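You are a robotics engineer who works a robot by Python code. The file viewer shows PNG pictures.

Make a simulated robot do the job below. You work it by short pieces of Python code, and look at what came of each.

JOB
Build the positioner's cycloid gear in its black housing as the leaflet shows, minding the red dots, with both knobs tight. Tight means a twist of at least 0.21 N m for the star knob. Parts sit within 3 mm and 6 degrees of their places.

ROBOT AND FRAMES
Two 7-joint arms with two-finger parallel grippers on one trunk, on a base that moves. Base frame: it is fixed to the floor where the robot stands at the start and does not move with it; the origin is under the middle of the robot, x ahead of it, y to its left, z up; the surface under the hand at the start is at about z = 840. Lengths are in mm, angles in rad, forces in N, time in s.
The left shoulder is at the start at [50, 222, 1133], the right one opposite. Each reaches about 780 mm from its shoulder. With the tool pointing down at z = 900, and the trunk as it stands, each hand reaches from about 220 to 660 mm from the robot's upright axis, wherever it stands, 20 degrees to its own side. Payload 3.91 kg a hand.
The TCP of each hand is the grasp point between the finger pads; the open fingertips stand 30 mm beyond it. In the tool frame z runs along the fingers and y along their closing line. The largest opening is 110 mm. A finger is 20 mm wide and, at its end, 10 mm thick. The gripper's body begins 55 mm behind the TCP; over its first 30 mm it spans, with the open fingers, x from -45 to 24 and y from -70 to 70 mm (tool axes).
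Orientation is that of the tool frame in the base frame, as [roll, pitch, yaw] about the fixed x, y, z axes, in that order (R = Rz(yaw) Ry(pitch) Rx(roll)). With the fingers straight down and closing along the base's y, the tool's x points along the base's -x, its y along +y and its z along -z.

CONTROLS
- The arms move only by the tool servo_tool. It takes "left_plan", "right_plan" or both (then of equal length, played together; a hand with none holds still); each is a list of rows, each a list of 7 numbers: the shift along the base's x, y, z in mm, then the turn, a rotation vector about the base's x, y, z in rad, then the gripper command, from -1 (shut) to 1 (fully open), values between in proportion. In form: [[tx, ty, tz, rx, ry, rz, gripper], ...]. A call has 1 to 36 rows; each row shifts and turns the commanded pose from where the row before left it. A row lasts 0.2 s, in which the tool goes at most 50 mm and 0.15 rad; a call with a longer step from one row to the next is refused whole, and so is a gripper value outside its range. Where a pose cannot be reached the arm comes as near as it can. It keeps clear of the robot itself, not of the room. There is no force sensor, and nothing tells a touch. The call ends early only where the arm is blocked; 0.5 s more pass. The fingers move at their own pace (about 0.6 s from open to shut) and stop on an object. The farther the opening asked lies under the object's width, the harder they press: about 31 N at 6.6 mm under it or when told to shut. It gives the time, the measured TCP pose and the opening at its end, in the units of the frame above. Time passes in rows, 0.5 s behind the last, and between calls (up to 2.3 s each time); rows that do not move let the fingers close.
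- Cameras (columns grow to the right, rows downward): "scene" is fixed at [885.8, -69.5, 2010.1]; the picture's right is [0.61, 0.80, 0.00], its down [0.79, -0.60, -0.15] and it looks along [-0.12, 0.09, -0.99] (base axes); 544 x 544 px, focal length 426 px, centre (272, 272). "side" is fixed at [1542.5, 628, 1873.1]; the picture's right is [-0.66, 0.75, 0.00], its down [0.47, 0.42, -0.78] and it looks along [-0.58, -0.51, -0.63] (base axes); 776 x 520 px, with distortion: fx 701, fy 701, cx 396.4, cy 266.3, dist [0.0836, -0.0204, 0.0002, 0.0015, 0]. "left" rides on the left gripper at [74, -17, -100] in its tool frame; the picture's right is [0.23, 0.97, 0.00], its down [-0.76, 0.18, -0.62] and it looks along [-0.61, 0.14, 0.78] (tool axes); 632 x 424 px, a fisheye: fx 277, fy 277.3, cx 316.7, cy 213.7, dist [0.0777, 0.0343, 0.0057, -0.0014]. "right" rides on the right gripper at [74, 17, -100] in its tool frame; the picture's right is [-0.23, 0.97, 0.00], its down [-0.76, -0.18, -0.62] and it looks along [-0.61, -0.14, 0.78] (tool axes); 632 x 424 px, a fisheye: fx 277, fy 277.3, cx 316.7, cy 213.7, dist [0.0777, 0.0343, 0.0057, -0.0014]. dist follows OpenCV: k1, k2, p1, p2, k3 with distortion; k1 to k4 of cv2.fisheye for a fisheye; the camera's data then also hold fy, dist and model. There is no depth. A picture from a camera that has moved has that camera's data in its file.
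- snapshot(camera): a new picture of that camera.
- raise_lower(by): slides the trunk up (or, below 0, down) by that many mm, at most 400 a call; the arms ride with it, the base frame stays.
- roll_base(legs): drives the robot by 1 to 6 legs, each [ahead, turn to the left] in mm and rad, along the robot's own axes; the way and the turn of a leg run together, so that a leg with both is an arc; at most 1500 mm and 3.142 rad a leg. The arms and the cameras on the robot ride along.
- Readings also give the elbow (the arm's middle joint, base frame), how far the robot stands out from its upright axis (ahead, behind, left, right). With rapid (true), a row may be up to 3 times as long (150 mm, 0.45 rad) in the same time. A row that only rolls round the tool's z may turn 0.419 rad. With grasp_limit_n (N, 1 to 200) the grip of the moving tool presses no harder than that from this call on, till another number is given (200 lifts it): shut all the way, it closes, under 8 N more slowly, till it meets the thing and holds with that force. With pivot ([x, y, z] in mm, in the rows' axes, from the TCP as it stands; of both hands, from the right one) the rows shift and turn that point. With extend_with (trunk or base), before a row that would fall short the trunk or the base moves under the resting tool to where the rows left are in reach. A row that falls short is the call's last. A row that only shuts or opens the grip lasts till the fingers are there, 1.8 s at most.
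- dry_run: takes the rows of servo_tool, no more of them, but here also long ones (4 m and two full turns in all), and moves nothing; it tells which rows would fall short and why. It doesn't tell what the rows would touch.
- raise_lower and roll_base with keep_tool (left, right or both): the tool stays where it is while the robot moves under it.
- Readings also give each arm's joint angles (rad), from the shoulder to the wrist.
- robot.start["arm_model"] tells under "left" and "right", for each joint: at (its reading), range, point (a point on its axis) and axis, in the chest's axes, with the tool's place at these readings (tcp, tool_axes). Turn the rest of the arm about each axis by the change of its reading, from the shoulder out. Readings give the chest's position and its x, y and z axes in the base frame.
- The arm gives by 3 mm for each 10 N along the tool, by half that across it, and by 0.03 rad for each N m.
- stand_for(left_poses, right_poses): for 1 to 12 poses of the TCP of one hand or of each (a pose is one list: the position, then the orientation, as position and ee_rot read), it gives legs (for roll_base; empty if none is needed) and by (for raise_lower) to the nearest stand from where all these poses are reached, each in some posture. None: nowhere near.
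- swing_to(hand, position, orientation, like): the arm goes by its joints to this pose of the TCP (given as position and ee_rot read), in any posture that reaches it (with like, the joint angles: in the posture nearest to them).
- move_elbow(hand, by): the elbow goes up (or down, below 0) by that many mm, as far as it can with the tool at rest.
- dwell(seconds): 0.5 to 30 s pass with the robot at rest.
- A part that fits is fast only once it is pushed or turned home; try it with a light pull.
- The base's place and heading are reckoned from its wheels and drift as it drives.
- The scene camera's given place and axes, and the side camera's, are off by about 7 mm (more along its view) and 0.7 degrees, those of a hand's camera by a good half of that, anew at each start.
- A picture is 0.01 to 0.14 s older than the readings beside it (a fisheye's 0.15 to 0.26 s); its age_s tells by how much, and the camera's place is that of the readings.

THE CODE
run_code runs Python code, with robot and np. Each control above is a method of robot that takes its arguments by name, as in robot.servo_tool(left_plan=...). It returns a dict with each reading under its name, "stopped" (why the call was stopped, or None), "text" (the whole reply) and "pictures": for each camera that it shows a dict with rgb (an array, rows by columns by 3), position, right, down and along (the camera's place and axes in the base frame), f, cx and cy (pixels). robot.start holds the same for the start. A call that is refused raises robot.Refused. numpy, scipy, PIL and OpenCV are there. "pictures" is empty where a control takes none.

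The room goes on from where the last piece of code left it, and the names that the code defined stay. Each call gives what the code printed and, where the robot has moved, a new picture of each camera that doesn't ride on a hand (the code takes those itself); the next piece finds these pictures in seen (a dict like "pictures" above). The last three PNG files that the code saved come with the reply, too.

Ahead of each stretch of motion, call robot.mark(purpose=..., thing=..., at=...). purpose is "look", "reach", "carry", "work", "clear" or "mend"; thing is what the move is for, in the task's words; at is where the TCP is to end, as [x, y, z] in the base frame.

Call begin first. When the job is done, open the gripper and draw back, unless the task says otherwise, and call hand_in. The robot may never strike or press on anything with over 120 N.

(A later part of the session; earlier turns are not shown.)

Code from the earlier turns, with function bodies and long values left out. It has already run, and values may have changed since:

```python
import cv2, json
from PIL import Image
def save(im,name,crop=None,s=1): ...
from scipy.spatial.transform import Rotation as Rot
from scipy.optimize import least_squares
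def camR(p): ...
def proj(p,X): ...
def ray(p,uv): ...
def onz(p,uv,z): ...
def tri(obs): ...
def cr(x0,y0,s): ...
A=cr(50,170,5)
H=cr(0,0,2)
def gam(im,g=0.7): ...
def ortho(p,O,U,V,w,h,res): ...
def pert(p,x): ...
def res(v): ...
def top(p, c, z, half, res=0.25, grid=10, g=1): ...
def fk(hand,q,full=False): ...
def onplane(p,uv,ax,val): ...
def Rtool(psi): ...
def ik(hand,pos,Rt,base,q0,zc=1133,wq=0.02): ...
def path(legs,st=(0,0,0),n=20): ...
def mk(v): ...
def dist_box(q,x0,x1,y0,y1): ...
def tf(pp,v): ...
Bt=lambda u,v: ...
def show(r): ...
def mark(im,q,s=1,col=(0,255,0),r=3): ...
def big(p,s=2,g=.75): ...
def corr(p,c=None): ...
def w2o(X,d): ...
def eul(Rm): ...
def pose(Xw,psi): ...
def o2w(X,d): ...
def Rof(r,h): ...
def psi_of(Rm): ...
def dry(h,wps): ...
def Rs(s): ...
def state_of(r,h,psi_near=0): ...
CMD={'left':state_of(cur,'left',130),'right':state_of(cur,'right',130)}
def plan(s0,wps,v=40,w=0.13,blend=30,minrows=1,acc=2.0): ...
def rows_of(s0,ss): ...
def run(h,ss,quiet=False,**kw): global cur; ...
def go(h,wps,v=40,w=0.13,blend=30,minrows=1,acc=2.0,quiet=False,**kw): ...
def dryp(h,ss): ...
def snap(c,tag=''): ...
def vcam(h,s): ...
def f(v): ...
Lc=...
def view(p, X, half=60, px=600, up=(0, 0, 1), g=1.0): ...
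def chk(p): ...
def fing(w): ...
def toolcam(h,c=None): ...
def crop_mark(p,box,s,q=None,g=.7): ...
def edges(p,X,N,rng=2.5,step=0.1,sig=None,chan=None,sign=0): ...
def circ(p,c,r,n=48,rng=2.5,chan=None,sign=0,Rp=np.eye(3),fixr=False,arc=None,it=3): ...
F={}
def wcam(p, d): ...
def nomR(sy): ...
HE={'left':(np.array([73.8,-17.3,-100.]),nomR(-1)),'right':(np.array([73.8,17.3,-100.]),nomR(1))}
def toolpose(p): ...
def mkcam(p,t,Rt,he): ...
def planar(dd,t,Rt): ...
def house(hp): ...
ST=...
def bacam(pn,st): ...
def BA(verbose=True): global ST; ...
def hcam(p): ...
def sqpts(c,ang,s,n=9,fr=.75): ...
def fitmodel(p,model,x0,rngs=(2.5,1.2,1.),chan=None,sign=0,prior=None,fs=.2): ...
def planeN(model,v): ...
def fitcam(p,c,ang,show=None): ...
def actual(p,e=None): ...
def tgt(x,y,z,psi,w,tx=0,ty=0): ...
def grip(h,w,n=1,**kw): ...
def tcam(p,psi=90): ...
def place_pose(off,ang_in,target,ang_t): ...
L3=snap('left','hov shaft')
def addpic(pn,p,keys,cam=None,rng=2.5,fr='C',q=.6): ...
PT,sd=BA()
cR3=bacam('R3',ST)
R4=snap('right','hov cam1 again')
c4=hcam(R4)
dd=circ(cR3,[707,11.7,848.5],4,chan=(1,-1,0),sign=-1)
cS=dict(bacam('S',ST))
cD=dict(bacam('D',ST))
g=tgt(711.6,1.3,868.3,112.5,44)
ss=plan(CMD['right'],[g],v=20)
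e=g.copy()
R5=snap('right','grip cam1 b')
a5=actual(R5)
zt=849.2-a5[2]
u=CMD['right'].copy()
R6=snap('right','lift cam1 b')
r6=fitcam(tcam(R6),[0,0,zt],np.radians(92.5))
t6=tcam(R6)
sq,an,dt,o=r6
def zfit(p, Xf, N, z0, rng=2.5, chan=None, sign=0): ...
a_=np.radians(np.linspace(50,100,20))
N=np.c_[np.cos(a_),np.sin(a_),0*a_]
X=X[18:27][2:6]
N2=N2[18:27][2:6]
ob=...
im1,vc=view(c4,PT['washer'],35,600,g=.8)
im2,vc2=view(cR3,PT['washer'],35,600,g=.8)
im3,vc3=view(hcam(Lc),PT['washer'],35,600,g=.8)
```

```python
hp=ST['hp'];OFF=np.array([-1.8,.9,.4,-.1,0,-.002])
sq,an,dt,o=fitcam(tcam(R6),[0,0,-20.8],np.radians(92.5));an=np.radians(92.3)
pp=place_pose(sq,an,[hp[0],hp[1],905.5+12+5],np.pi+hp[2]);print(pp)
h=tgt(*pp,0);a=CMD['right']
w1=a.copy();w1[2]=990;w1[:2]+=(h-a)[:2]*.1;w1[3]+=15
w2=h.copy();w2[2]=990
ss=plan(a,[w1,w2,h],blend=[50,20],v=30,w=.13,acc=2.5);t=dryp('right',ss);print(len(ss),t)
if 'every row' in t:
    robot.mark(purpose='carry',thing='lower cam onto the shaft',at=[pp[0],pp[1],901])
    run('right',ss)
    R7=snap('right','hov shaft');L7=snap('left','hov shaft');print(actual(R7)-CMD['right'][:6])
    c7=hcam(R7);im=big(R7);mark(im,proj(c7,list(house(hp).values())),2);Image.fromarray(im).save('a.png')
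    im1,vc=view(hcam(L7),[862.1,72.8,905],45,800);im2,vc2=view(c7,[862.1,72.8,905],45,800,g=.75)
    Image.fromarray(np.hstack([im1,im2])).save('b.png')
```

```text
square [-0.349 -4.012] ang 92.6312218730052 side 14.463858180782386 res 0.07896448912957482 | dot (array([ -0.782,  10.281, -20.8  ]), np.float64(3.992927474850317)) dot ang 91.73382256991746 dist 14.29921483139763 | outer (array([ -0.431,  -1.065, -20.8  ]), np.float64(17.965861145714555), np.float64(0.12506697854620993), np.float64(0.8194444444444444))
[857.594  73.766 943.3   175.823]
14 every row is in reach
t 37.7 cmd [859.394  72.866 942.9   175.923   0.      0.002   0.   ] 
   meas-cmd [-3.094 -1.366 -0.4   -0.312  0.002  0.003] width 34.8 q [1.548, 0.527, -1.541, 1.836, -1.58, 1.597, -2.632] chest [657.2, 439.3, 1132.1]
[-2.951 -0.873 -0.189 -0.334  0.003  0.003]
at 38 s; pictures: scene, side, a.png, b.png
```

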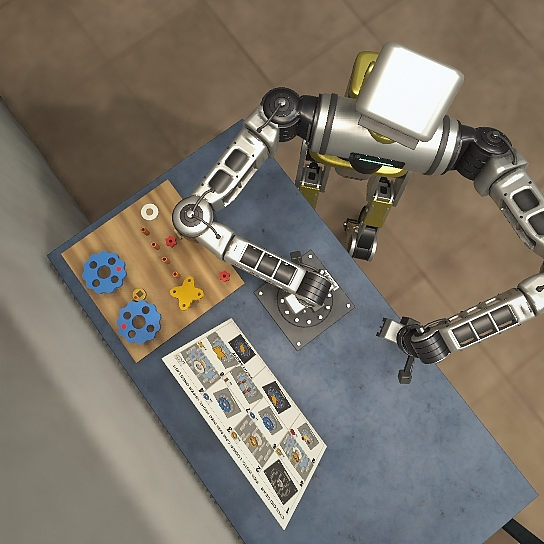

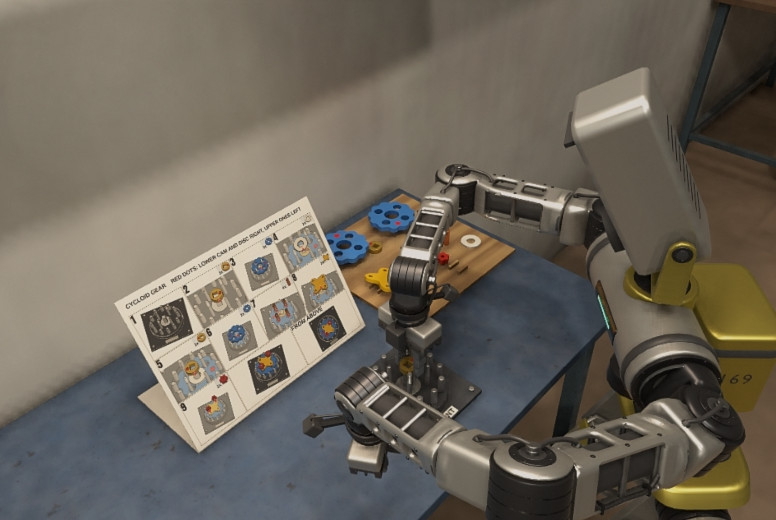

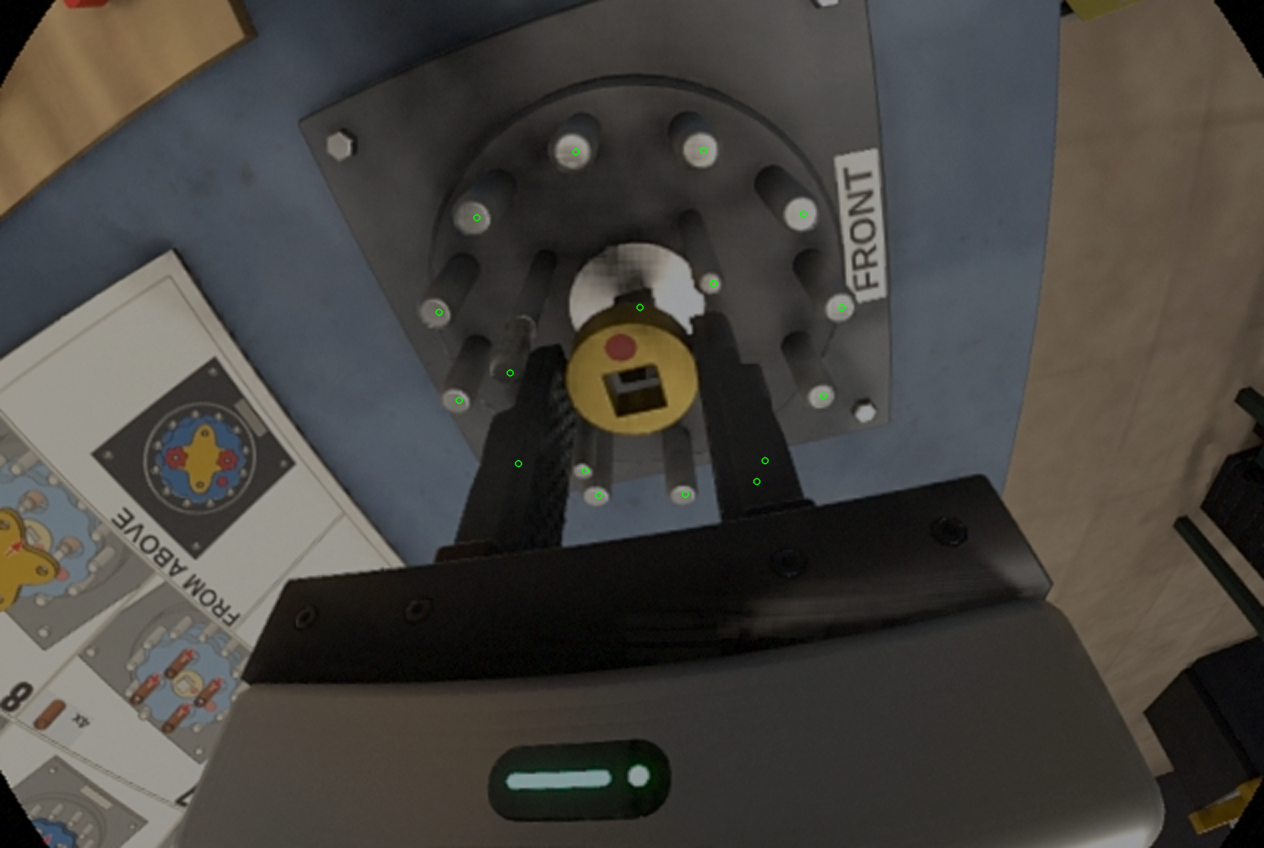

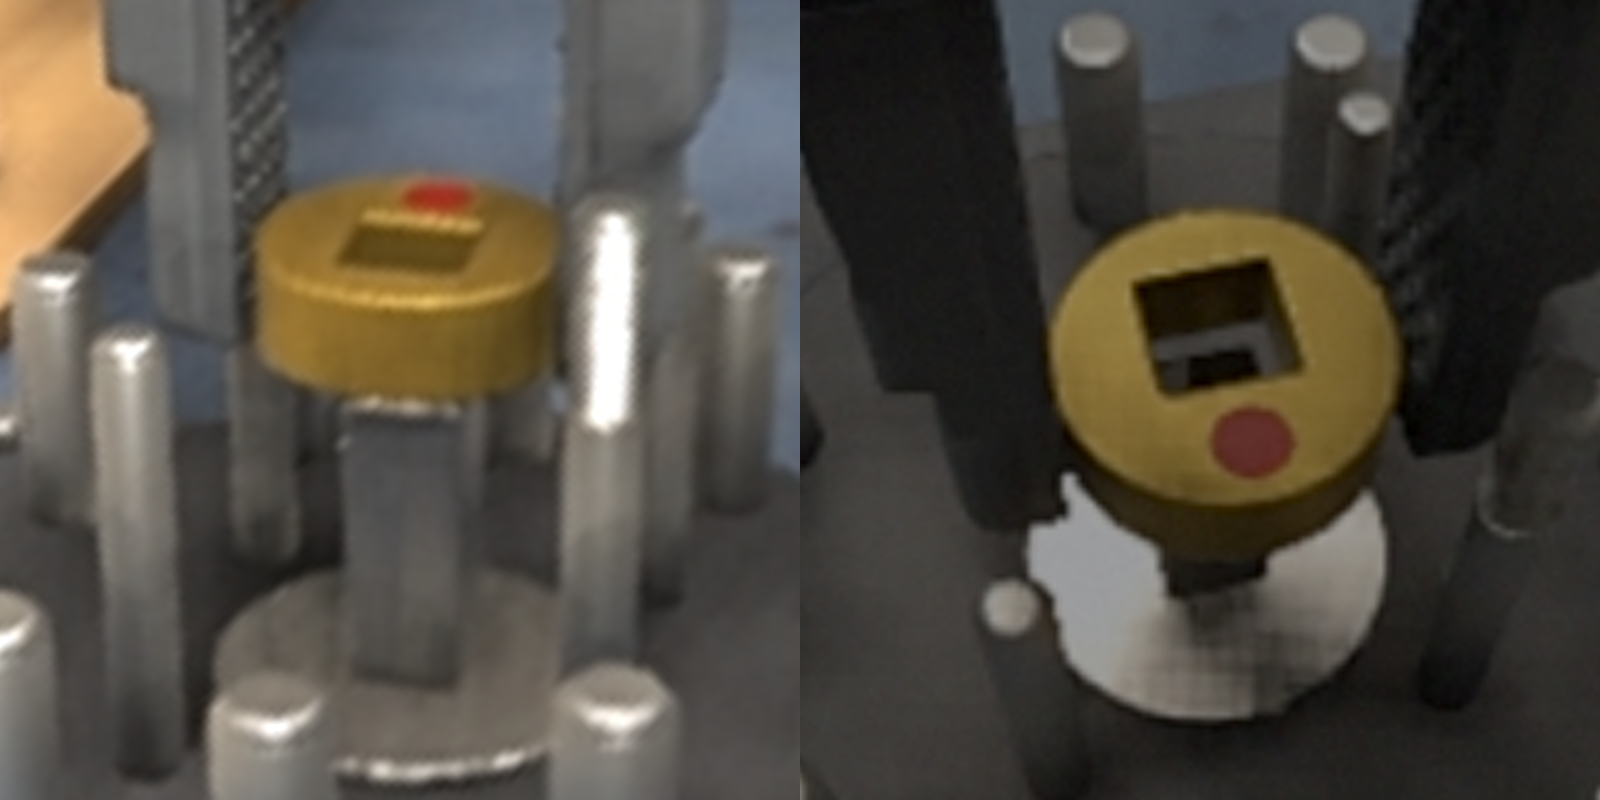

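```python
def pins_list(hp):
    o=house(hp);return [(o['r%d'%i],5.5,4.5) for i in range(12)]+[(o['p%d'%i],4,3.0) for i in range(4)]
def occl(C0,X,pins,skip):
    dv=X-C0;bad=np.zeros(len(X),bool)
    for j,(c,r,_) in enumerate(pins):
        t=((c[:2]-C0[:2])@dv[:,:2].T)/np.sum(dv[:,:2]**2,1);Q=C0+dv*t[:,None]
        near=np.linalg.norm(Q[:,:2]-c[:2],axis=1)<r+2.0
        bad|=near&(Q[:,2]<c[2]+5)&(Q[:,2]>862)&(skip!=j)
    return bad
def house_edges(cam,hp,zmin=880):
    C0=cam['position'];pins=pins_list(hp);X=[];N=[];T=[];sk=[]
    for j,(c,r,rt) in enumerate(pins):
        u=c[:2]-C0[:2];dist=np.linalg.norm(u);u=u/dist;n=np.array([-u[1],u[0]])
        for sg in(-1,1):
            for z in np.arange(c[2]-3,max(zmin,c[2]-34),-2.5):
                X.append(np.r_[c[:2]+sg*r*n,z]);N.append(np.r_[sg*n,0]);T.append([0,0,1]);sk.append(j)
        for a in np.radians([-30,-15,0,15,30]):
            m=np.cos(a)*u+np.sin(a)*n;X.append(np.r_[c[:2]+m*(rt+.1),c[2]]);N.append([0,0,1]);T.append([-m[1],m[0],0]);sk.append(j)
    X,N,T,sk=map(np.array,(X,N,T,sk));ok=~occl(C0,X,pins,sk);return X[ok],N[ok].astype(float),T[ok].astype(float)
def regcam(cam,X,N,T,pts=(),rngs=(2.5,1.2,.8),prior=(1.5,.004)):
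    e=np.zeros(6)
    for rg in rngs:
        c=pert(cam,e);off,st,q=edges(c,X,N,rg);ok=st>4
        po=[]
        for Xp,r,ch,sg in pts:
            rr=circ(c,Xp,r,chan=ch,sign=sg,rng=max(rg,1.5))
            if rr is not None and rr[3]>.55 and abs(rr[1]-r)<1:po.append((Xp,proj(c,rr[0])[0]))
        def f(v):
            c2=pert(cam,v);a=proj(c2,X[ok]);t=proj(c2,X[ok]+T[ok]*.5)-a;t/=np.linalg.norm(t,axis=1,keepdims=True);dq=q[ok]-a
            r=[(dq[:,0]*t[:,1]-dq[:,1]*t[:,0])/.5,v[:3]/prior[0],v[3:]/prior[1]]
            if po:r.append(((proj(c2,[a for a,b in po])-np.array([b for a,b in po]))/.25).ravel())
            return np.concatenate(r)
        s=least_squares(f,e,loss='soft_l1',x_scale='jac');e=s.x
    print('reg',e[:3],np.degrees(e[3:]),'n',ok.sum(),len(po),'med px %.2f'%(np.median(np.abs(s.fun[:ok.sum()]))*.5))
    return pert(cam,e)
addpic('R7',R7,['r%d'%i for i in(0,3,4,5,6,7,8,9,11,2)]+['p1','p3','bolt1','bolt2','bolt4'])
addpic('R4',R4,['r5','r6','r7','r8','r9','bolt4','knob1','washer','sl1','sl2','sl3','collar'])
PT,sd=BA();hp=ST['hp']
c0=hcam(Lc);c0=pert(c0,np.r_[0,-2.3,-1.5,0,0,0])
X,N,T=house_edges(c0,hp);cLc=regcam(c0,X,N,T,[(PT[k],)+F[k][1:] for k in('bolt1','bolt2','bolt3','collar','knob2')],prior=(2.5,.005))
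im1,vc=view(cLc,[862.1,72.8,895],75,1100);mark(im1,proj(vc,X),r=1.5);mark(im1,proj(vc,list(house(hp).values())),r=3,col=(255,255,0))
for z in(hp[8],905.5):mark(im1,proj(vc,sqpts([hp[0],hp[1],z],hp[2],14,2,1)[0]),r=2,col=(255,0,0))
Image.fromarray(im1).save('a.png')
```

```text
R7 ['r0 r4.6', 'r3 r4.4', 'r4 r4.5', 'r5 r4.2', 'r6 r4.3', 'r7 r4.6', 'r8 r4.6', 'r9 r4.6', 'r11 r4.7', 'r2 r4.4', 'p1 r2.5', 'p3 r2.8', 'bolt2 r4.6', 'bolt4 r4.6']
R4 ['r5 r4.6', 'r6 r4.7', 'r7 r4.7', 'r8 r4.9', 'bolt4 r4.8', 'knob1 r4.1', 'washer r24.3', 'sl2 r3.6', 'sl3 r4.0', 'collar r24.1']
he_right [ 5.436  1.419 -3.014 -0.003  0.002  0.003] sd [0.247 0.212 0.434 0.001 0.001 0.001]
he_left [-0.464 -1.67   2.358 -0.001 -0.     0.004] sd [0.835 0.732 0.96  0.001 0.002 0.002]
A [-12.567  19.555  -0.028] sd [0.816 0.738 0.001]
B [ 0.319  0.538 -0.001] sd [0.425 0.428 0.001]
hp [861.488  72.932  -0.033  61.954 901.356  35.551 939.065 919.355 868.565] sd [0.276 0.301 0.001 0.106 0.572 0.077 0.586 0.571 0.636]
S 42 med 0.10 [ 1.004 -1.915 -0.582] [-0.346 -0.766  0.046] []
D 26 med 0.06 [ 0.823 -1.675 -4.686] [-0.215 -0.104  0.147] []
L 20 med 0.07 [ 0.238  0.132 -0.066] [ 0.036 -0.036  0.005] []
R 18 med 0.09 [-0.252 -0.109  0.014] [ 0.044 -0.005  0.027] []
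Ra 38 med 0.07 [-0.062 -0.11   0.248] [-0.039  0.03  -0.016] []
La 4 med 0.12 [ 0.075  0.132 -0.068] [ 0.022 -0.009  0.012] []
Rb 36 med 0.07 [-0.503  0.416  0.305] [-0.011  0.066 -0.061] []
Lb 7 med 0.07 [-0.388 -0.08   0.096] [-0.017  0.06  -0.034] []
R1 12 med 0.09 [ 0.407 -0.075  0.125] [-0.023  0.016  0.141] []
R3 16 med 0.18 [ 0.219 -0.633  0.887] [-0.029 -0.078 -0.005] []
R2 3 med 0.07 [ 0.509  0.017 -0.901] [ 0.024 -0.009  0.012] []
R7 14 med 0.09 [ 0.367  0.605 -0.105] [ 0.02  -0.007  0.034] []
R4 10 med 0.20 [-0.832 -0.251 -0.632] [ 0.024  0.043 -0.163] []
reg [-0.559 -1.459  1.071] [ 0.133 -0.056 -0.351] n 202 4 med px 0.20
at 38 s; pictures: a.png
```

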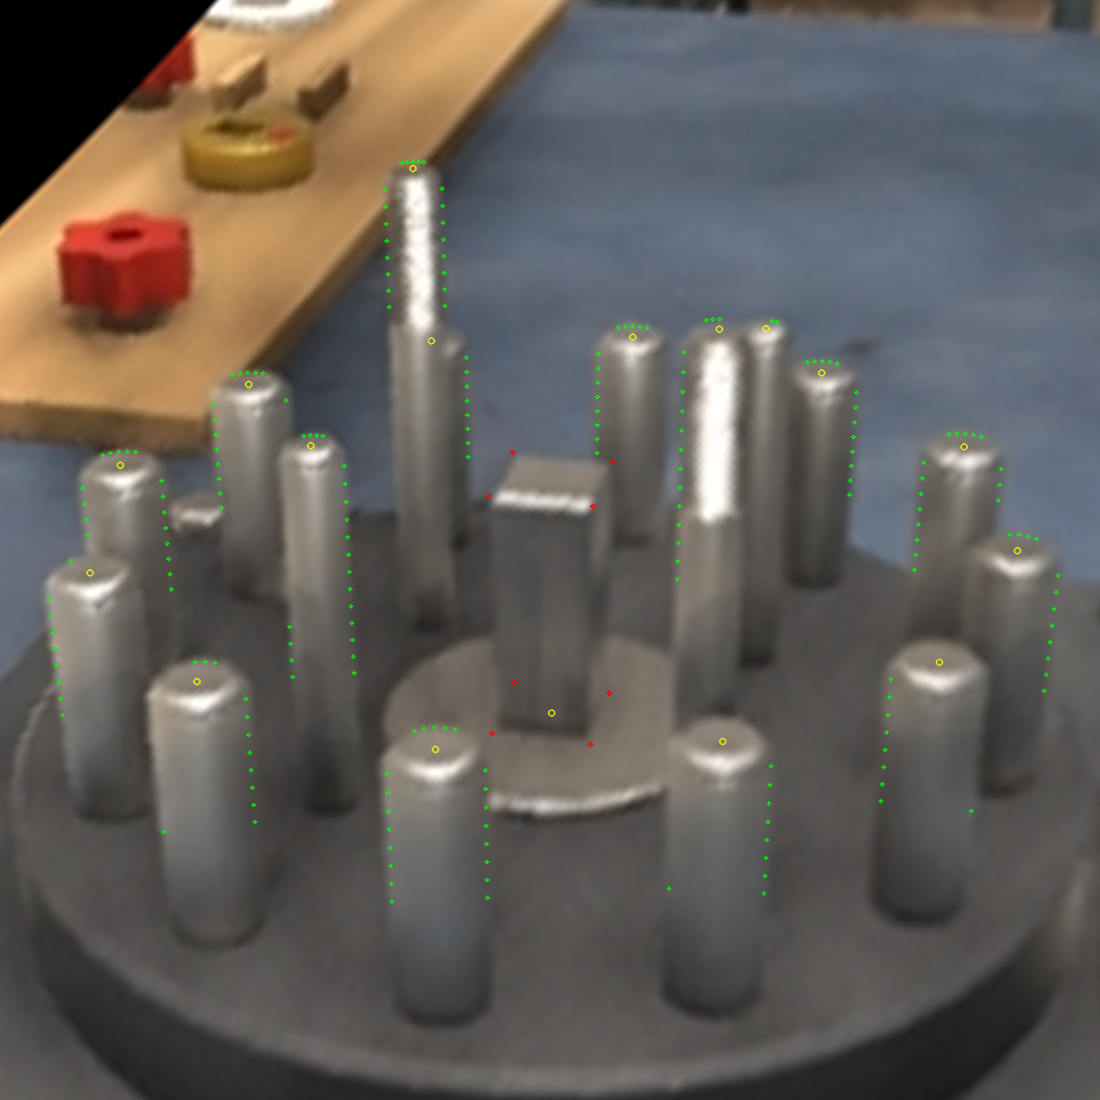

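```python
def withimg(c,p):
    q={k:v for k,v in c.items() if k!='_f'};q['rgb']=p['rgb'];return q
def Lreg(p,zmin=880,quiet=False):
    c=withimg(cLc,p);X,N,T=house_edges(c,ST['hp'],zmin)
    return regcam(c,X,N,T,[(PT[k],)+F[k][1:] for k in('bolt1','bolt2','bolt3')],rngs=(2,1.2,.8),prior=(1.0,.003))
def Rreg(p,keys=None,show=False):
    c=hcam(p);keys=keys or ['r%d'%i for i in range(12)]+['p0','p1','p2','p3','bolt1','bolt2','bolt3','bolt4'];e=np.zeros(6)
    for rg in(2.5,1.5):
        c2=pert(c,e);ob=[]
        for k in keys:
            u=proj(c2,PT[k])[0]
            if not(5<u[0]<626 and 5<u[1]<275):continue
            rr=circ(c2,PT[k],F[k][1],rng=rg,chan=F[k][2],sign=F[k][3])
            if rr is not None and abs(rr[1]-F[k][1])<.55 and rr[3]>.65 and np.linalg.norm(rr[0]-PT[k])<3:ob.append((k,proj(c2,rr[0])[0]))
        Xs=[PT[k] for k,_ in ob];U=np.array([u for _,u in ob])
        s=least_squares(lambda v:np.r_[((proj(pert(c,v),Xs)-U)/.25).ravel(),v[:3]/.6,v[3:]/.0015],e,loss='soft_l1',x_scale='jac');e=s.x
    print('Rreg',e[:3],np.degrees(e[3:]),[k for k,_ in ob],'med px %.2f'%(np.median(np.abs(s.fun[:-6]))*.25))
    c2=pert(c,e);t,Rt=p['_tp'];dR=Rot.from_rotvec(e[3:]).as_matrix();Rt2=dR@Rt;t2=c2['position']-Rt2@(HE['right'][0]+ST['he_right'][:3])
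    c2['tool']=state_of({'x_position':t2,'x_ee_rot':Rot.from_matrix(Rt2).as_euler('xyz'),'x_grip_width':0},'x',CMD['right'][3])[:6]
    return c2
c7=Rreg(R7);l7=Lreg(L7);print(c7['tool'],c7['tool']-CMD['right'][:6])
z=c7['tool'][2]-20.8
sq,an,dt,o=fitcam(c7,[857,71.7,z],np.pi)
dl=circ(l7,dt,4,chan=(1,-1,0),sign=-1);print(dl)
X,e=tri([(c7,proj(c7,dt)[0]),(l7,proj(l7,dl[0])[0])]);print('dot',X,e,'rel',X[2]-c7['tool'][2])
sq,an,dt,o=fitcam(c7,[857,71.7,X[2]],np.pi)
print('err',sq[:2]-hp[:2],np.degrees(an-np.pi-hp[2]))
im1,vc=view(l7,[862.1,72.8,915],35,900);
mark(im1,proj(vc,sqpts(sq,an,14.5,2,1)[0]),r=2,col=(255,0,0));a_=np.arange(36)*np.pi/18
for dz in(0,-12):mark(im1,proj(vc,o[0]+np.c_[17.8*np.cos(a_),17.8*np.sin(a_),0*a_+dz]),r=1.5)
ts=c7['tool'];mark(im1,proj(vc,ts[:3]+fing(35.4)@Rs(ts).T),r=3,col=(255,255,0))
Image.fromarray(im1).save('a.png')
```

```text
Rreg [ 0.336  0.483 -0.109] [ 0.032 -0.008  0.043] ['r0', 'r2', 'r3', 'r4', 'r5', 'r6', 'r7', 'r8', 'r9', 'r11', 'p1', 'p3', 'bolt2', 'bolt4'] med px 0.04
reg [ 2.259 -1.256 -0.155] [0.628 0.396 0.02 ] n 196 2 med px 0.28
[856.812  72.592 942.601 175.633   0.003   0.005] [-2.582 -0.274 -0.299 -0.29   0.003  0.003]
square [860.593  72.14 ] ang 177.11862697339654 side 14.95626936343882 res 0.0666448942609215 | dot (array([846.571,  72.627, 921.801]), np.float64(3.9994275945229383)) dot ang 178.01275105325664 dist 14.03014142626304 | outer (array([857.703,  72.172, 921.801]), np.float64(17.58062107525732), np.float64(0.06564890648145813), np.float64(1.0))
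(array([844.523,  72.112, 921.801]), np.float64(3.998482026259421), np.float64(0.09406182962616327), np.float64(1.0))
dot [846.254  72.573 922.455] [0.3502750083372865, 0.19766066602831736] rel -20.145532792499353
square [860.169  72.271] ang 177.12659911689516 side 14.877776420206885 res 0.0663016430648623 | dot (array([846.217,  72.757, 922.455]), np.float64(3.97963752567475)) dot ang 178.0070587160283 dist 13.960175220828576 | outer (array([857.292,  72.304, 922.455]), np.float64(17.487970866855758), np.float64(0.06181949595681769), np.float64(1.0))
err [-1.319 -0.661] -0.9555198279343311
at 38 s; pictures: a.png
```

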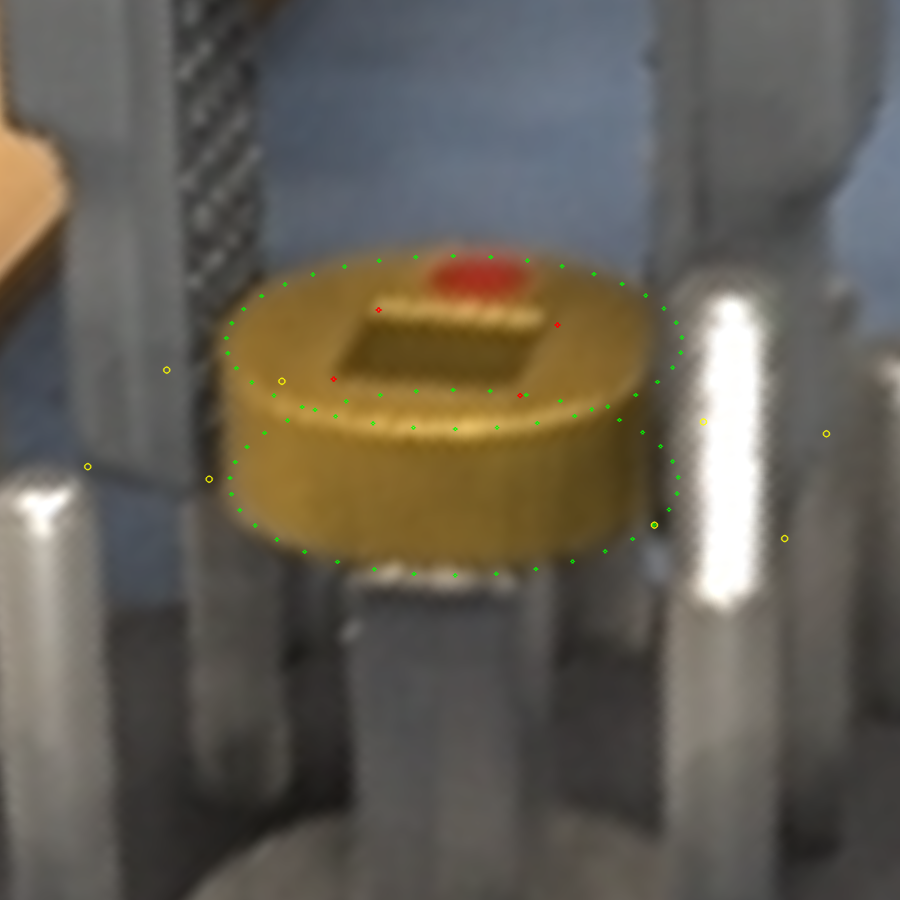

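```python
g0=cv2.cvtColor(Lc['rgb'],cv2.COLOR_RGB2GRAY).astype(np.float32)
LP=[PT['bolt2'],PT['bolt3'],PT['bolt1'],PT['r0'],PT['r1'],PT['r11'],PT['r2'],PT['r10'],PT['r3'],PT['r9'],np.r_[hp[:2]+[0,84],849],np.r_[hp[:2]+[98,92],847],np.r_[hp[:2]+[92,-98],847],np.r_[hp[:2]+[-92,98],847],PT['knob2'],np.array([724.7,-26,846.])]
def Lreg(p,use=None):
    g1=cv2.cvtColor(p['rgb'],cv2.COLOR_RGB2GRAY).astype(np.float32);Xs=[];U=[];cc=[]
    for i,X in enumerate(LP):
        u=proj(cLc,X)[0];r=6;t=cv2.getRectSubPix(g0,(2*r+1,2*r+1),tuple(map(float,u)));w=cv2.getRectSubPix(g1,(2*r+11,2*r+11),tuple(map(float,u)))
        m=cv2.matchTemplate(w,t,cv2.TM_CCOEFF_NORMED);_,mx,_,(a,b)=cv2.minMaxLoc(m)
        if mx<.85:continue
        Wm=np.float32([[1,0,a],[0,1,b]])
        try: c_,Wm=cv2.findTransformECC(t,w,Wm,cv2.MOTION_TRANSLATION,(3,50,1e-5),None,1)
        except cv2.error: continue
        if c_>.93:Xs.append(X);U.append(u+Wm[:,2]-5);cc.append(i)
    U=np.array(U)
    s=least_squares(lambda v:np.r_[((proj(pert(cLc,v),Xs)-U)/.12).ravel(),v[:3]/1.,v[3:]/.003],np.zeros(6),loss='soft_l1',x_scale='jac')
    print('Lreg',s.x[:3],np.degrees(s.x[3:]),cc,'shift',np.median(U-proj(cLc,Xs),0),'med px %.2f'%(np.median(np.abs(s.fun[:-6]))*.12))
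    return withimg(pert(cLc,s.x),p)
l7=Lreg(L7);l3=Lreg(L3)
dl=circ(l7,dt,4,chan=(1,-1,0),sign=-1)
X,e=tri([(c7,proj(c7,dt)[0]),(l7,proj(l7,dl[0])[0])]);print('dot',X,e,'rel',X[2]-c7['tool'][2])
sq,an,dt,o=fitcam(c7,[857,71.7,X[2]],np.pi)
print('err',sq[:2]-hp[:2],np.degrees(an-np.pi-hp[2]))
im1,vc=view(l7,[862.1,72.8,910],40,1000);
mark(im1,proj(vc,sqpts(sq,an,14.5,2,1)[0]),r=2,col=(255,0,0))
for dz in(0,-12):mark(im1,proj(vc,o[0]+np.c_[17.8*np.cos(a_),17.8*np.sin(a_),0*a_+dz]),r=1.5)
mark(im1,proj(vc,ts[:3]+fing(35.4)@Rs(ts).T),r=3,col=(255,255,0))
for z in(880,890,904.5):mark(im1,proj(vc,sqpts([hp[0],hp[1],z],hp[2],14,2,1)[0]),r=2,col=(255,0,255))
mark(im1,proj(vc,house_edges(l7,hp)[0]),r=1,col=(0,255,255))
Image.fromarray(im1).save('a.png')
```

```text
Lreg [ 0.716  0.748 -1.09 ] [-0.052  0.041  0.116] [0, 1, 2, 3, 4, 5, 6, 8, 9, 10, 11, 12, 13, 14, 15] shift [0.873 0.792] med px 0.06
Lreg [ 0.542  0.666 -1.143] [-0.042  0.034  0.116] [0, 1, 2, 3, 4, 5, 6, 8, 9, 10, 11, 12, 13, 14, 15] shift [0.768 0.818] med px 0.05
dot [846.478  72.731 921.943] [0.1432055220722289, 0.08160270991338651] rel -20.657858686451505
square [860.501  72.168] ang 177.1127771660003 side 14.938440441560902 res 0.06729073202417865 | dot (array([846.495,  72.657, 921.943]), np.float64(3.995613128275721)) dot ang 178.00321186153738 dist 14.013782695036754 | outer (array([857.614,  72.201, 921.943]), np.float64(17.560376689149287), np.float64(0.0661169361779968), np.float64(1.0))
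err [-0.987 -0.764] -0.9693417788291852
at 38 s; pictures: a.png
```

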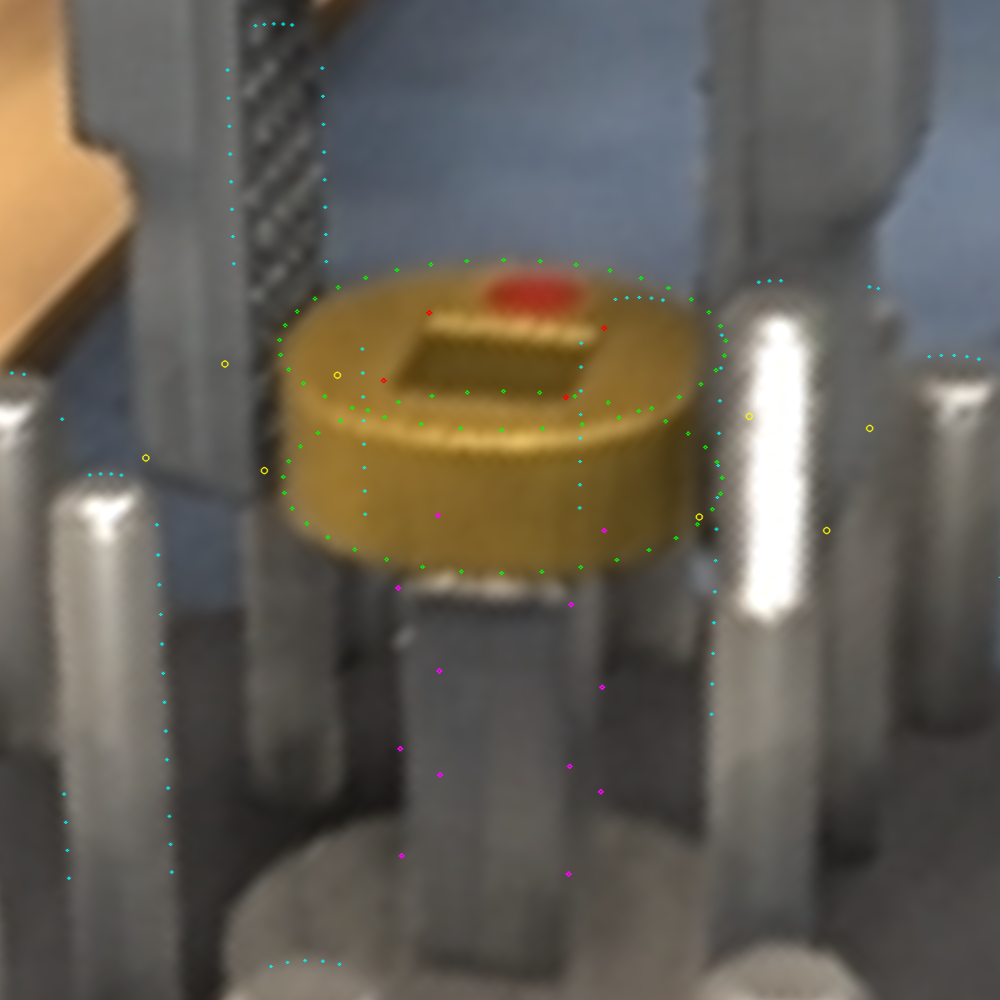

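```python
def rel(dx=0,dy=0,dz=0,dpsi=0,w=None,base=None):
    s=(CMD['right'] if base is None else base).copy();s[:4]+=[dx,dy,dz,dpsi]
    if w is not None:s[6]=w
    return s
s1_=rel(1.0,.76,-1.5,.5);s1_[4:6]=[-.002,-.002]
run('right',[s1_,rel(dz=-1.5,base=s1_),rel(dz=-4,base=s1_),rel(dz=-7.5,base=s1_)])
def look(tag,X=None,half=40,keys=None):
    global pR,pL,cR,cL
    pR=snap('right',tag);pL=snap('left',tag);cR=Rreg(pR,keys);cL=Lreg(pL);print('tool',cR['tool'],'off',cR['tool']-CMD['right'][:6])
    X=[hp[0],hp[1],905] if X is None else X
    im1,v1=view(cL,X,half,800);im2,v2=view(cR,X,half,800,g=.75);Image.fromarray(np.hstack([im1,im2])).save('b.png');return im1,v1,im2,v2
look('cam1 start');sq,an,dt,o=fitcam(cR,[858.5,73,cR['tool'][2]-20.7],np.pi);print('err',sq[:2]-hp[:2],np.degrees(an-np.pi-hp[2]))
```

```text
t 38.9 cmd [860.394  73.626 933.9   176.423  -0.002  -0.002   0.   ] 
   meas-cmd [-2.594 -0.526  0.1   -0.239  0.     0.003] width 34.8 q [1.534, 0.524, -1.552, 1.84, -1.604, 1.581, -2.634] chest [657.2, 439.4, 1132.1]
Rreg [-0.338 -0.521  1.183] [-0.    -0.018 -0.013] ['r0', 'r2', 'r3', 'r4', 'r5', 'r6', 'r7', 'r8', 'r9', 'r11', 'p3', 'bolt2', 'bolt4'] med px 0.05
Lreg [ 0.276  0.826 -1.   ] [-0.05   0.026  0.115] [0, 1, 2, 3, 4, 5, 6, 8, 9, 10, 11, 12, 13, 14, 15] shift [0.73  0.531] med px 0.05
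tool [857.491  73.286 935.508 176.126  -0.002  -0.   ] off [-2.902 -0.34   1.608 -0.298 -0.     0.002]
square [861.094  72.841] ang 177.42828089530806 side 15.258761559628875 res 0.0643659224867316 | dot (array([847.239,  73.136, 914.808]), np.float64(3.962257469584541)) dot ang 178.78018686239434 dist 13.857670062886845 | outer (array([858.401,  72.747, 914.808]), np.float64(17.569425405167074), np.float64(0.08515817094481248), np.float64(0.9861111111111112))
err [-0.394 -0.092] -0.653838049521422
at 39 s; pictures: scene, side, b.png
```

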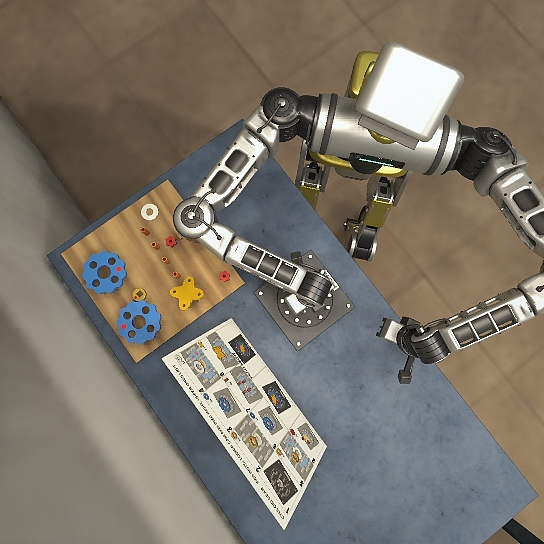

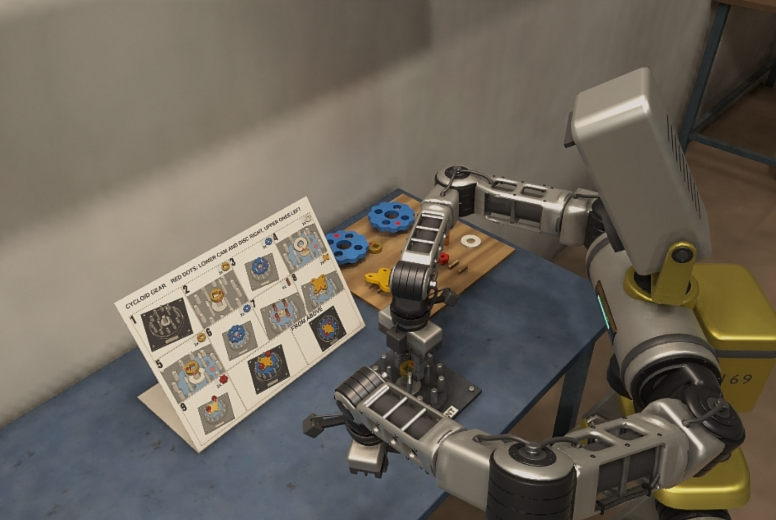

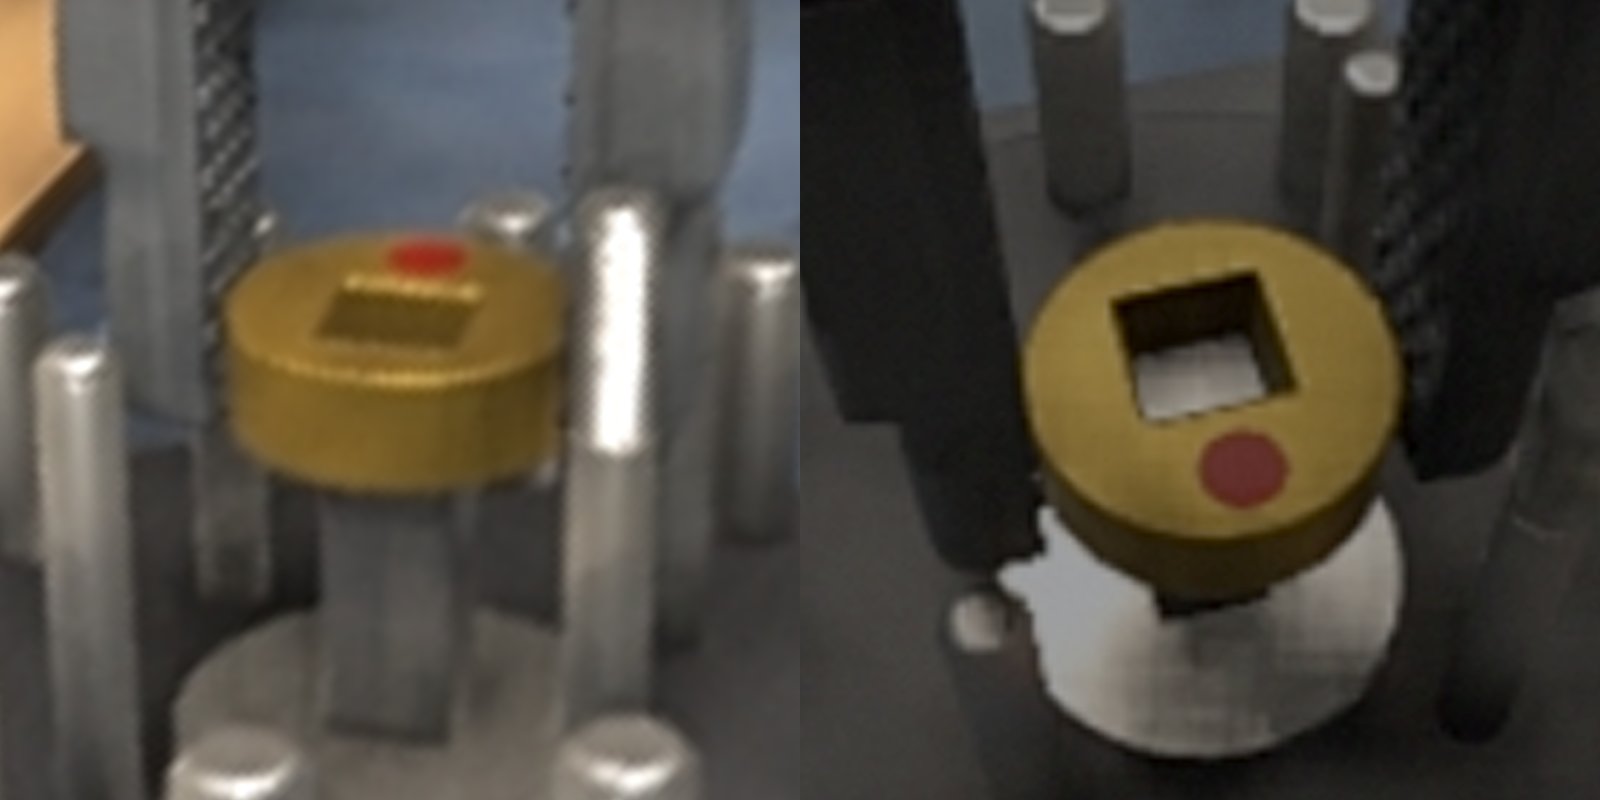

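```python
e=rel(.3,0,0,.2);e[2]=900.3
go('right',[e],v=7,acc=1.5)
look('cam1 down',[hp[0],hp[1],885]);sq,an,dt,o=fitcam(cR,[858.5,73,cR['tool'][2]-20.7],np.pi);print('err',sq[:2]-hp[:2],np.degrees(an-np.pi-hp[2]))
```

```text
t 40.6 cmd [860.694  73.626 900.3   176.623  -0.002  -0.002   0.   ] 
   meas-cmd [-2.094  1.174  0.5   -0.439 -0.002  0.003] width 34.8 q [1.478, 0.518, -1.592, 1.827, -1.669, 1.529, -2.637] chest [656.8, 440.3, 1132.2]
Rreg [-0.902 -1.072  0.693] [ 0.025 -0.045 -0.126] ['r2', 'r3', 'r4', 'r5', 'r6', 'r7', 'r8', 'bolt2', 'bolt4'] med px 0.12
Lreg [ 0.417  0.418 -0.986] [0.001 0.006 0.09 ] [0, 1, 2, 3, 4, 5, 6, 7, 9, 10, 11, 12, 13, 14, 15] shift [0.732 0.742] med px 0.07
tool [857.558  73.717 902.369 176.082  -0.003   0.   ] off [-3.136  0.091  2.069 -0.542 -0.001  0.002]
square [861.615  73.103] ang 177.95644663640726 side 15.382810649094004 res 0.06941863706338072 | dot (array([847.394,  73.33 , 881.669]), np.float64(4.168840750883935)) dot ang 179.08605839705672 dist 14.223286106228924 | outer (array([858.473,  73.223, 881.669]), np.float64(17.59841274542635), np.float64(0.1394152700960254), np.float64(0.6527777777777778))
err [0.127 0.171] -0.12567230842224458
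at 41 s; pictures: scene, side, b.png
```

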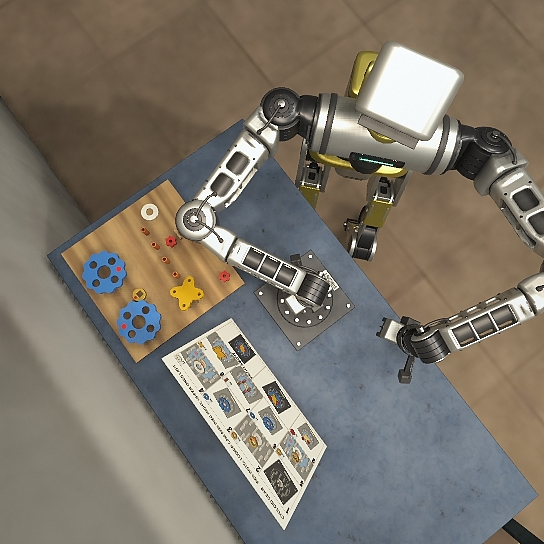

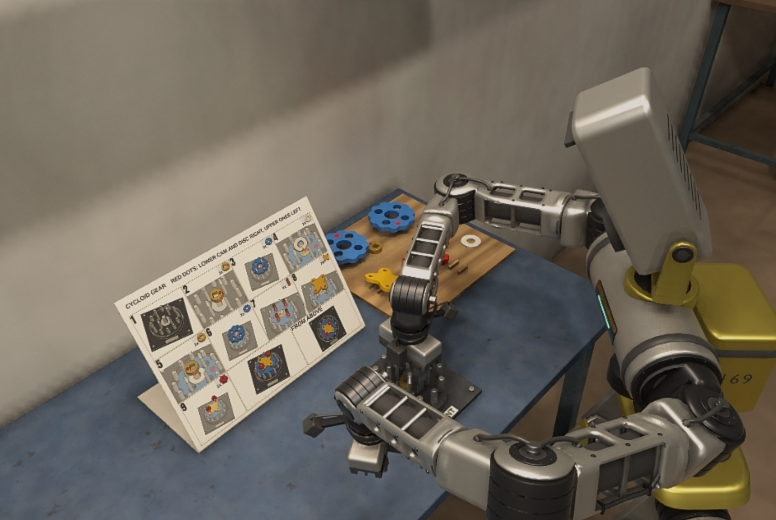

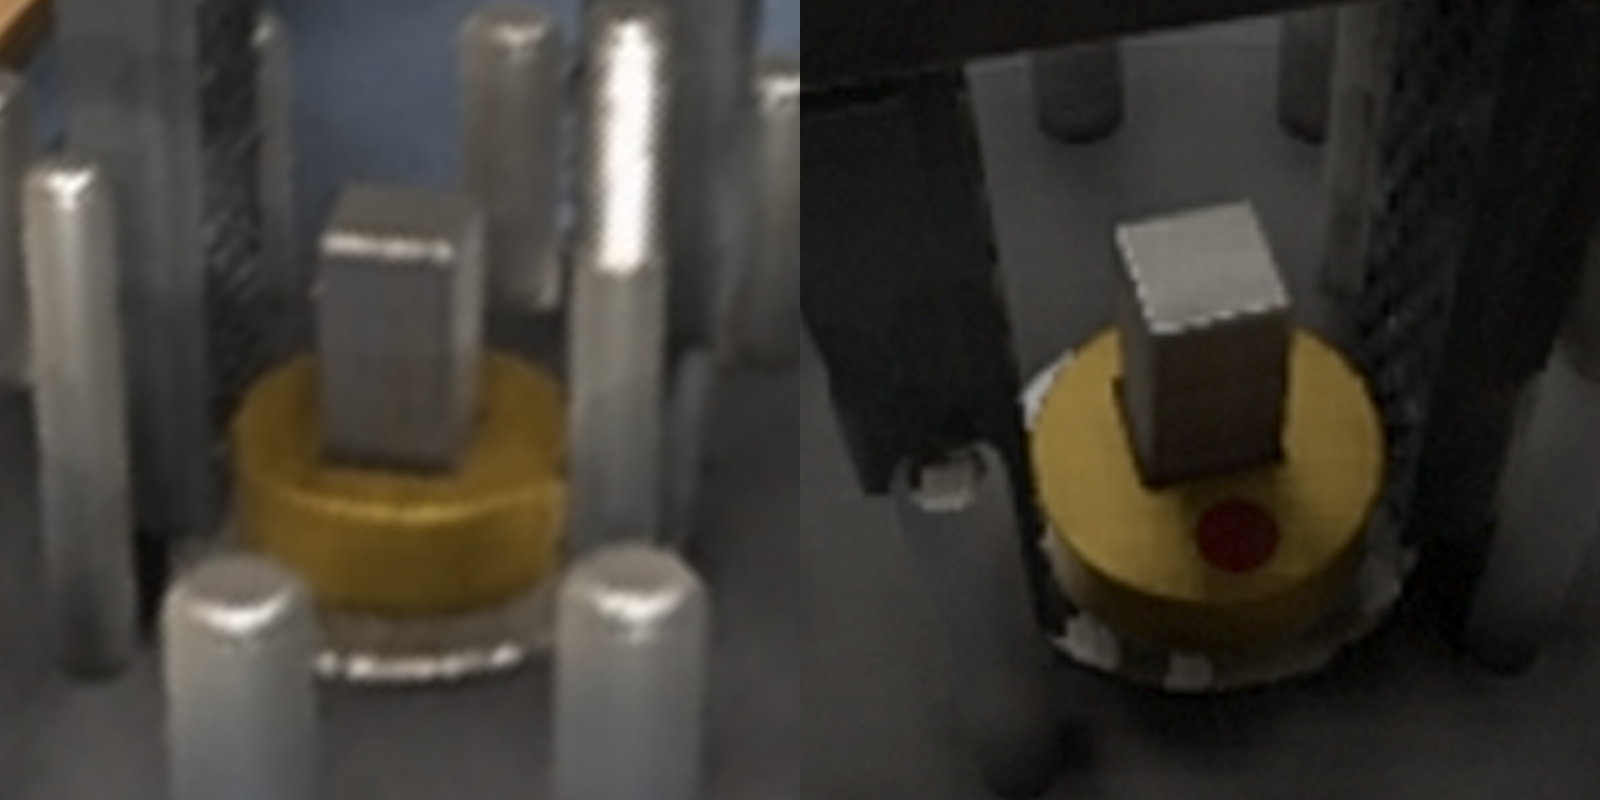

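```python
robot.mark(purpose='work',thing='press the lower cam home and try it',at=[857.6,73.7,902])
e=rel();e[2]=897.3
run('right',[e,e])
look('cam1 press',[hp[0],hp[1],885]);sq,an,dt,o=fitcam(cR,[858.5,73,cR['tool'][2]-20.7],np.pi);zp=cR['tool'][2]
e=rel();e[2]=905
run('right',[rel(dz=4),e])
look('cam1 pull',[hp[0],hp[1],885]);sq,an,dt,o=fitcam(cR,[858.5,73,cR['tool'][2]-20.7],np.pi);print(cR['tool'][2]-zp)
```

```text
t 41.0 cmd [860.694  73.626 897.3   176.623  -0.002  -0.002   0.   ] 
   meas-cmd [-2.194  1.074  3.4   -0.439  0.     0.003] width 34.8 q [1.477, 0.52, -1.59, 1.827, -1.669, 1.527, -2.639] chest [656.7, 440.4, 1132.3]
Rreg [-0.691 -1.211  0.21 ] [ 0.056  0.024 -0.045] ['r2', 'r3', 'r4', 'r5', 'r6', 'r7', 'r8', 'bolt2', 'bolt4'] med px 0.09
Lreg [ 0.039  0.611 -0.98 ] [-0.036  0.009  0.082] [0, 1, 2, 3, 4, 5, 6, 7, 9, 10, 11, 12, 13, 14] shift [0.706 0.496] med px 0.08
tool [857.594  73.652 901.713 176.168  -0.001   0.001] off [-3.1    0.026  4.413 -0.455  0.001  0.003]
square [861.7    73.043] ang 176.89477010043197 side 15.523209442806309 res 0.08917607614154838 | dot (array([847.372,  73.507, 881.013]), np.float64(3.923212358050046)) dot ang 178.1456055831432 dist 14.335921632602446 | outer (array([858.474,  73.223, 881.013]), np.float64(17.594529623294168), np.float64(0.11991552739946179), np.float64(0.6805555555555556))
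t 41.7 cmd [860.694  73.626 905.    176.623  -0.002  -0.002   0.   ] 
   meas-cmd [-3.094  0.074 -1.6   -0.381 -0.002  0.005] width 34.8 q [1.482, 0.518, -1.59, 1.829, -1.663, 1.534, -2.635] chest [657.2, 440.0, 1131.8]
Rreg [-0.431 -1.191 -2.264] [ 0.18  -0.035 -0.045] ['r2', 'r3', 'r4', 'r5', 'r6', 'r7', 'r8', 'bolt2', 'bolt4'] med px 0.08
Lreg [ 0.365  0.754 -1.664] [-0.043  0.07   0.103] [0, 1, 2, 3, 4, 5, 6, 7, 8, 9, 10, 11, 12, 13, 14] shift [1.112 0.767] med px 0.07
tool [857.637  73.614 901.749 176.145   0.      0.002] off [-3.056 -0.012 -3.251 -0.478  0.002  0.004]
square [861.644  73.093] ang 177.61374548351588 side 15.355173912920476 res 0.08499208696536996 | dot (array([847.452,  73.399, 881.049]), np.float64(3.9533640739808193)) dot ang 178.76556967285904 dist 14.196036380049174 | outer (array([858.472,  73.192, 881.049]), np.float64(17.574216263682473), np.float64(0.14696615756157994), np.float64(0.6805555555555556))
0.03551809900875469
at 42 s; pictures: scene, side, b.png
```

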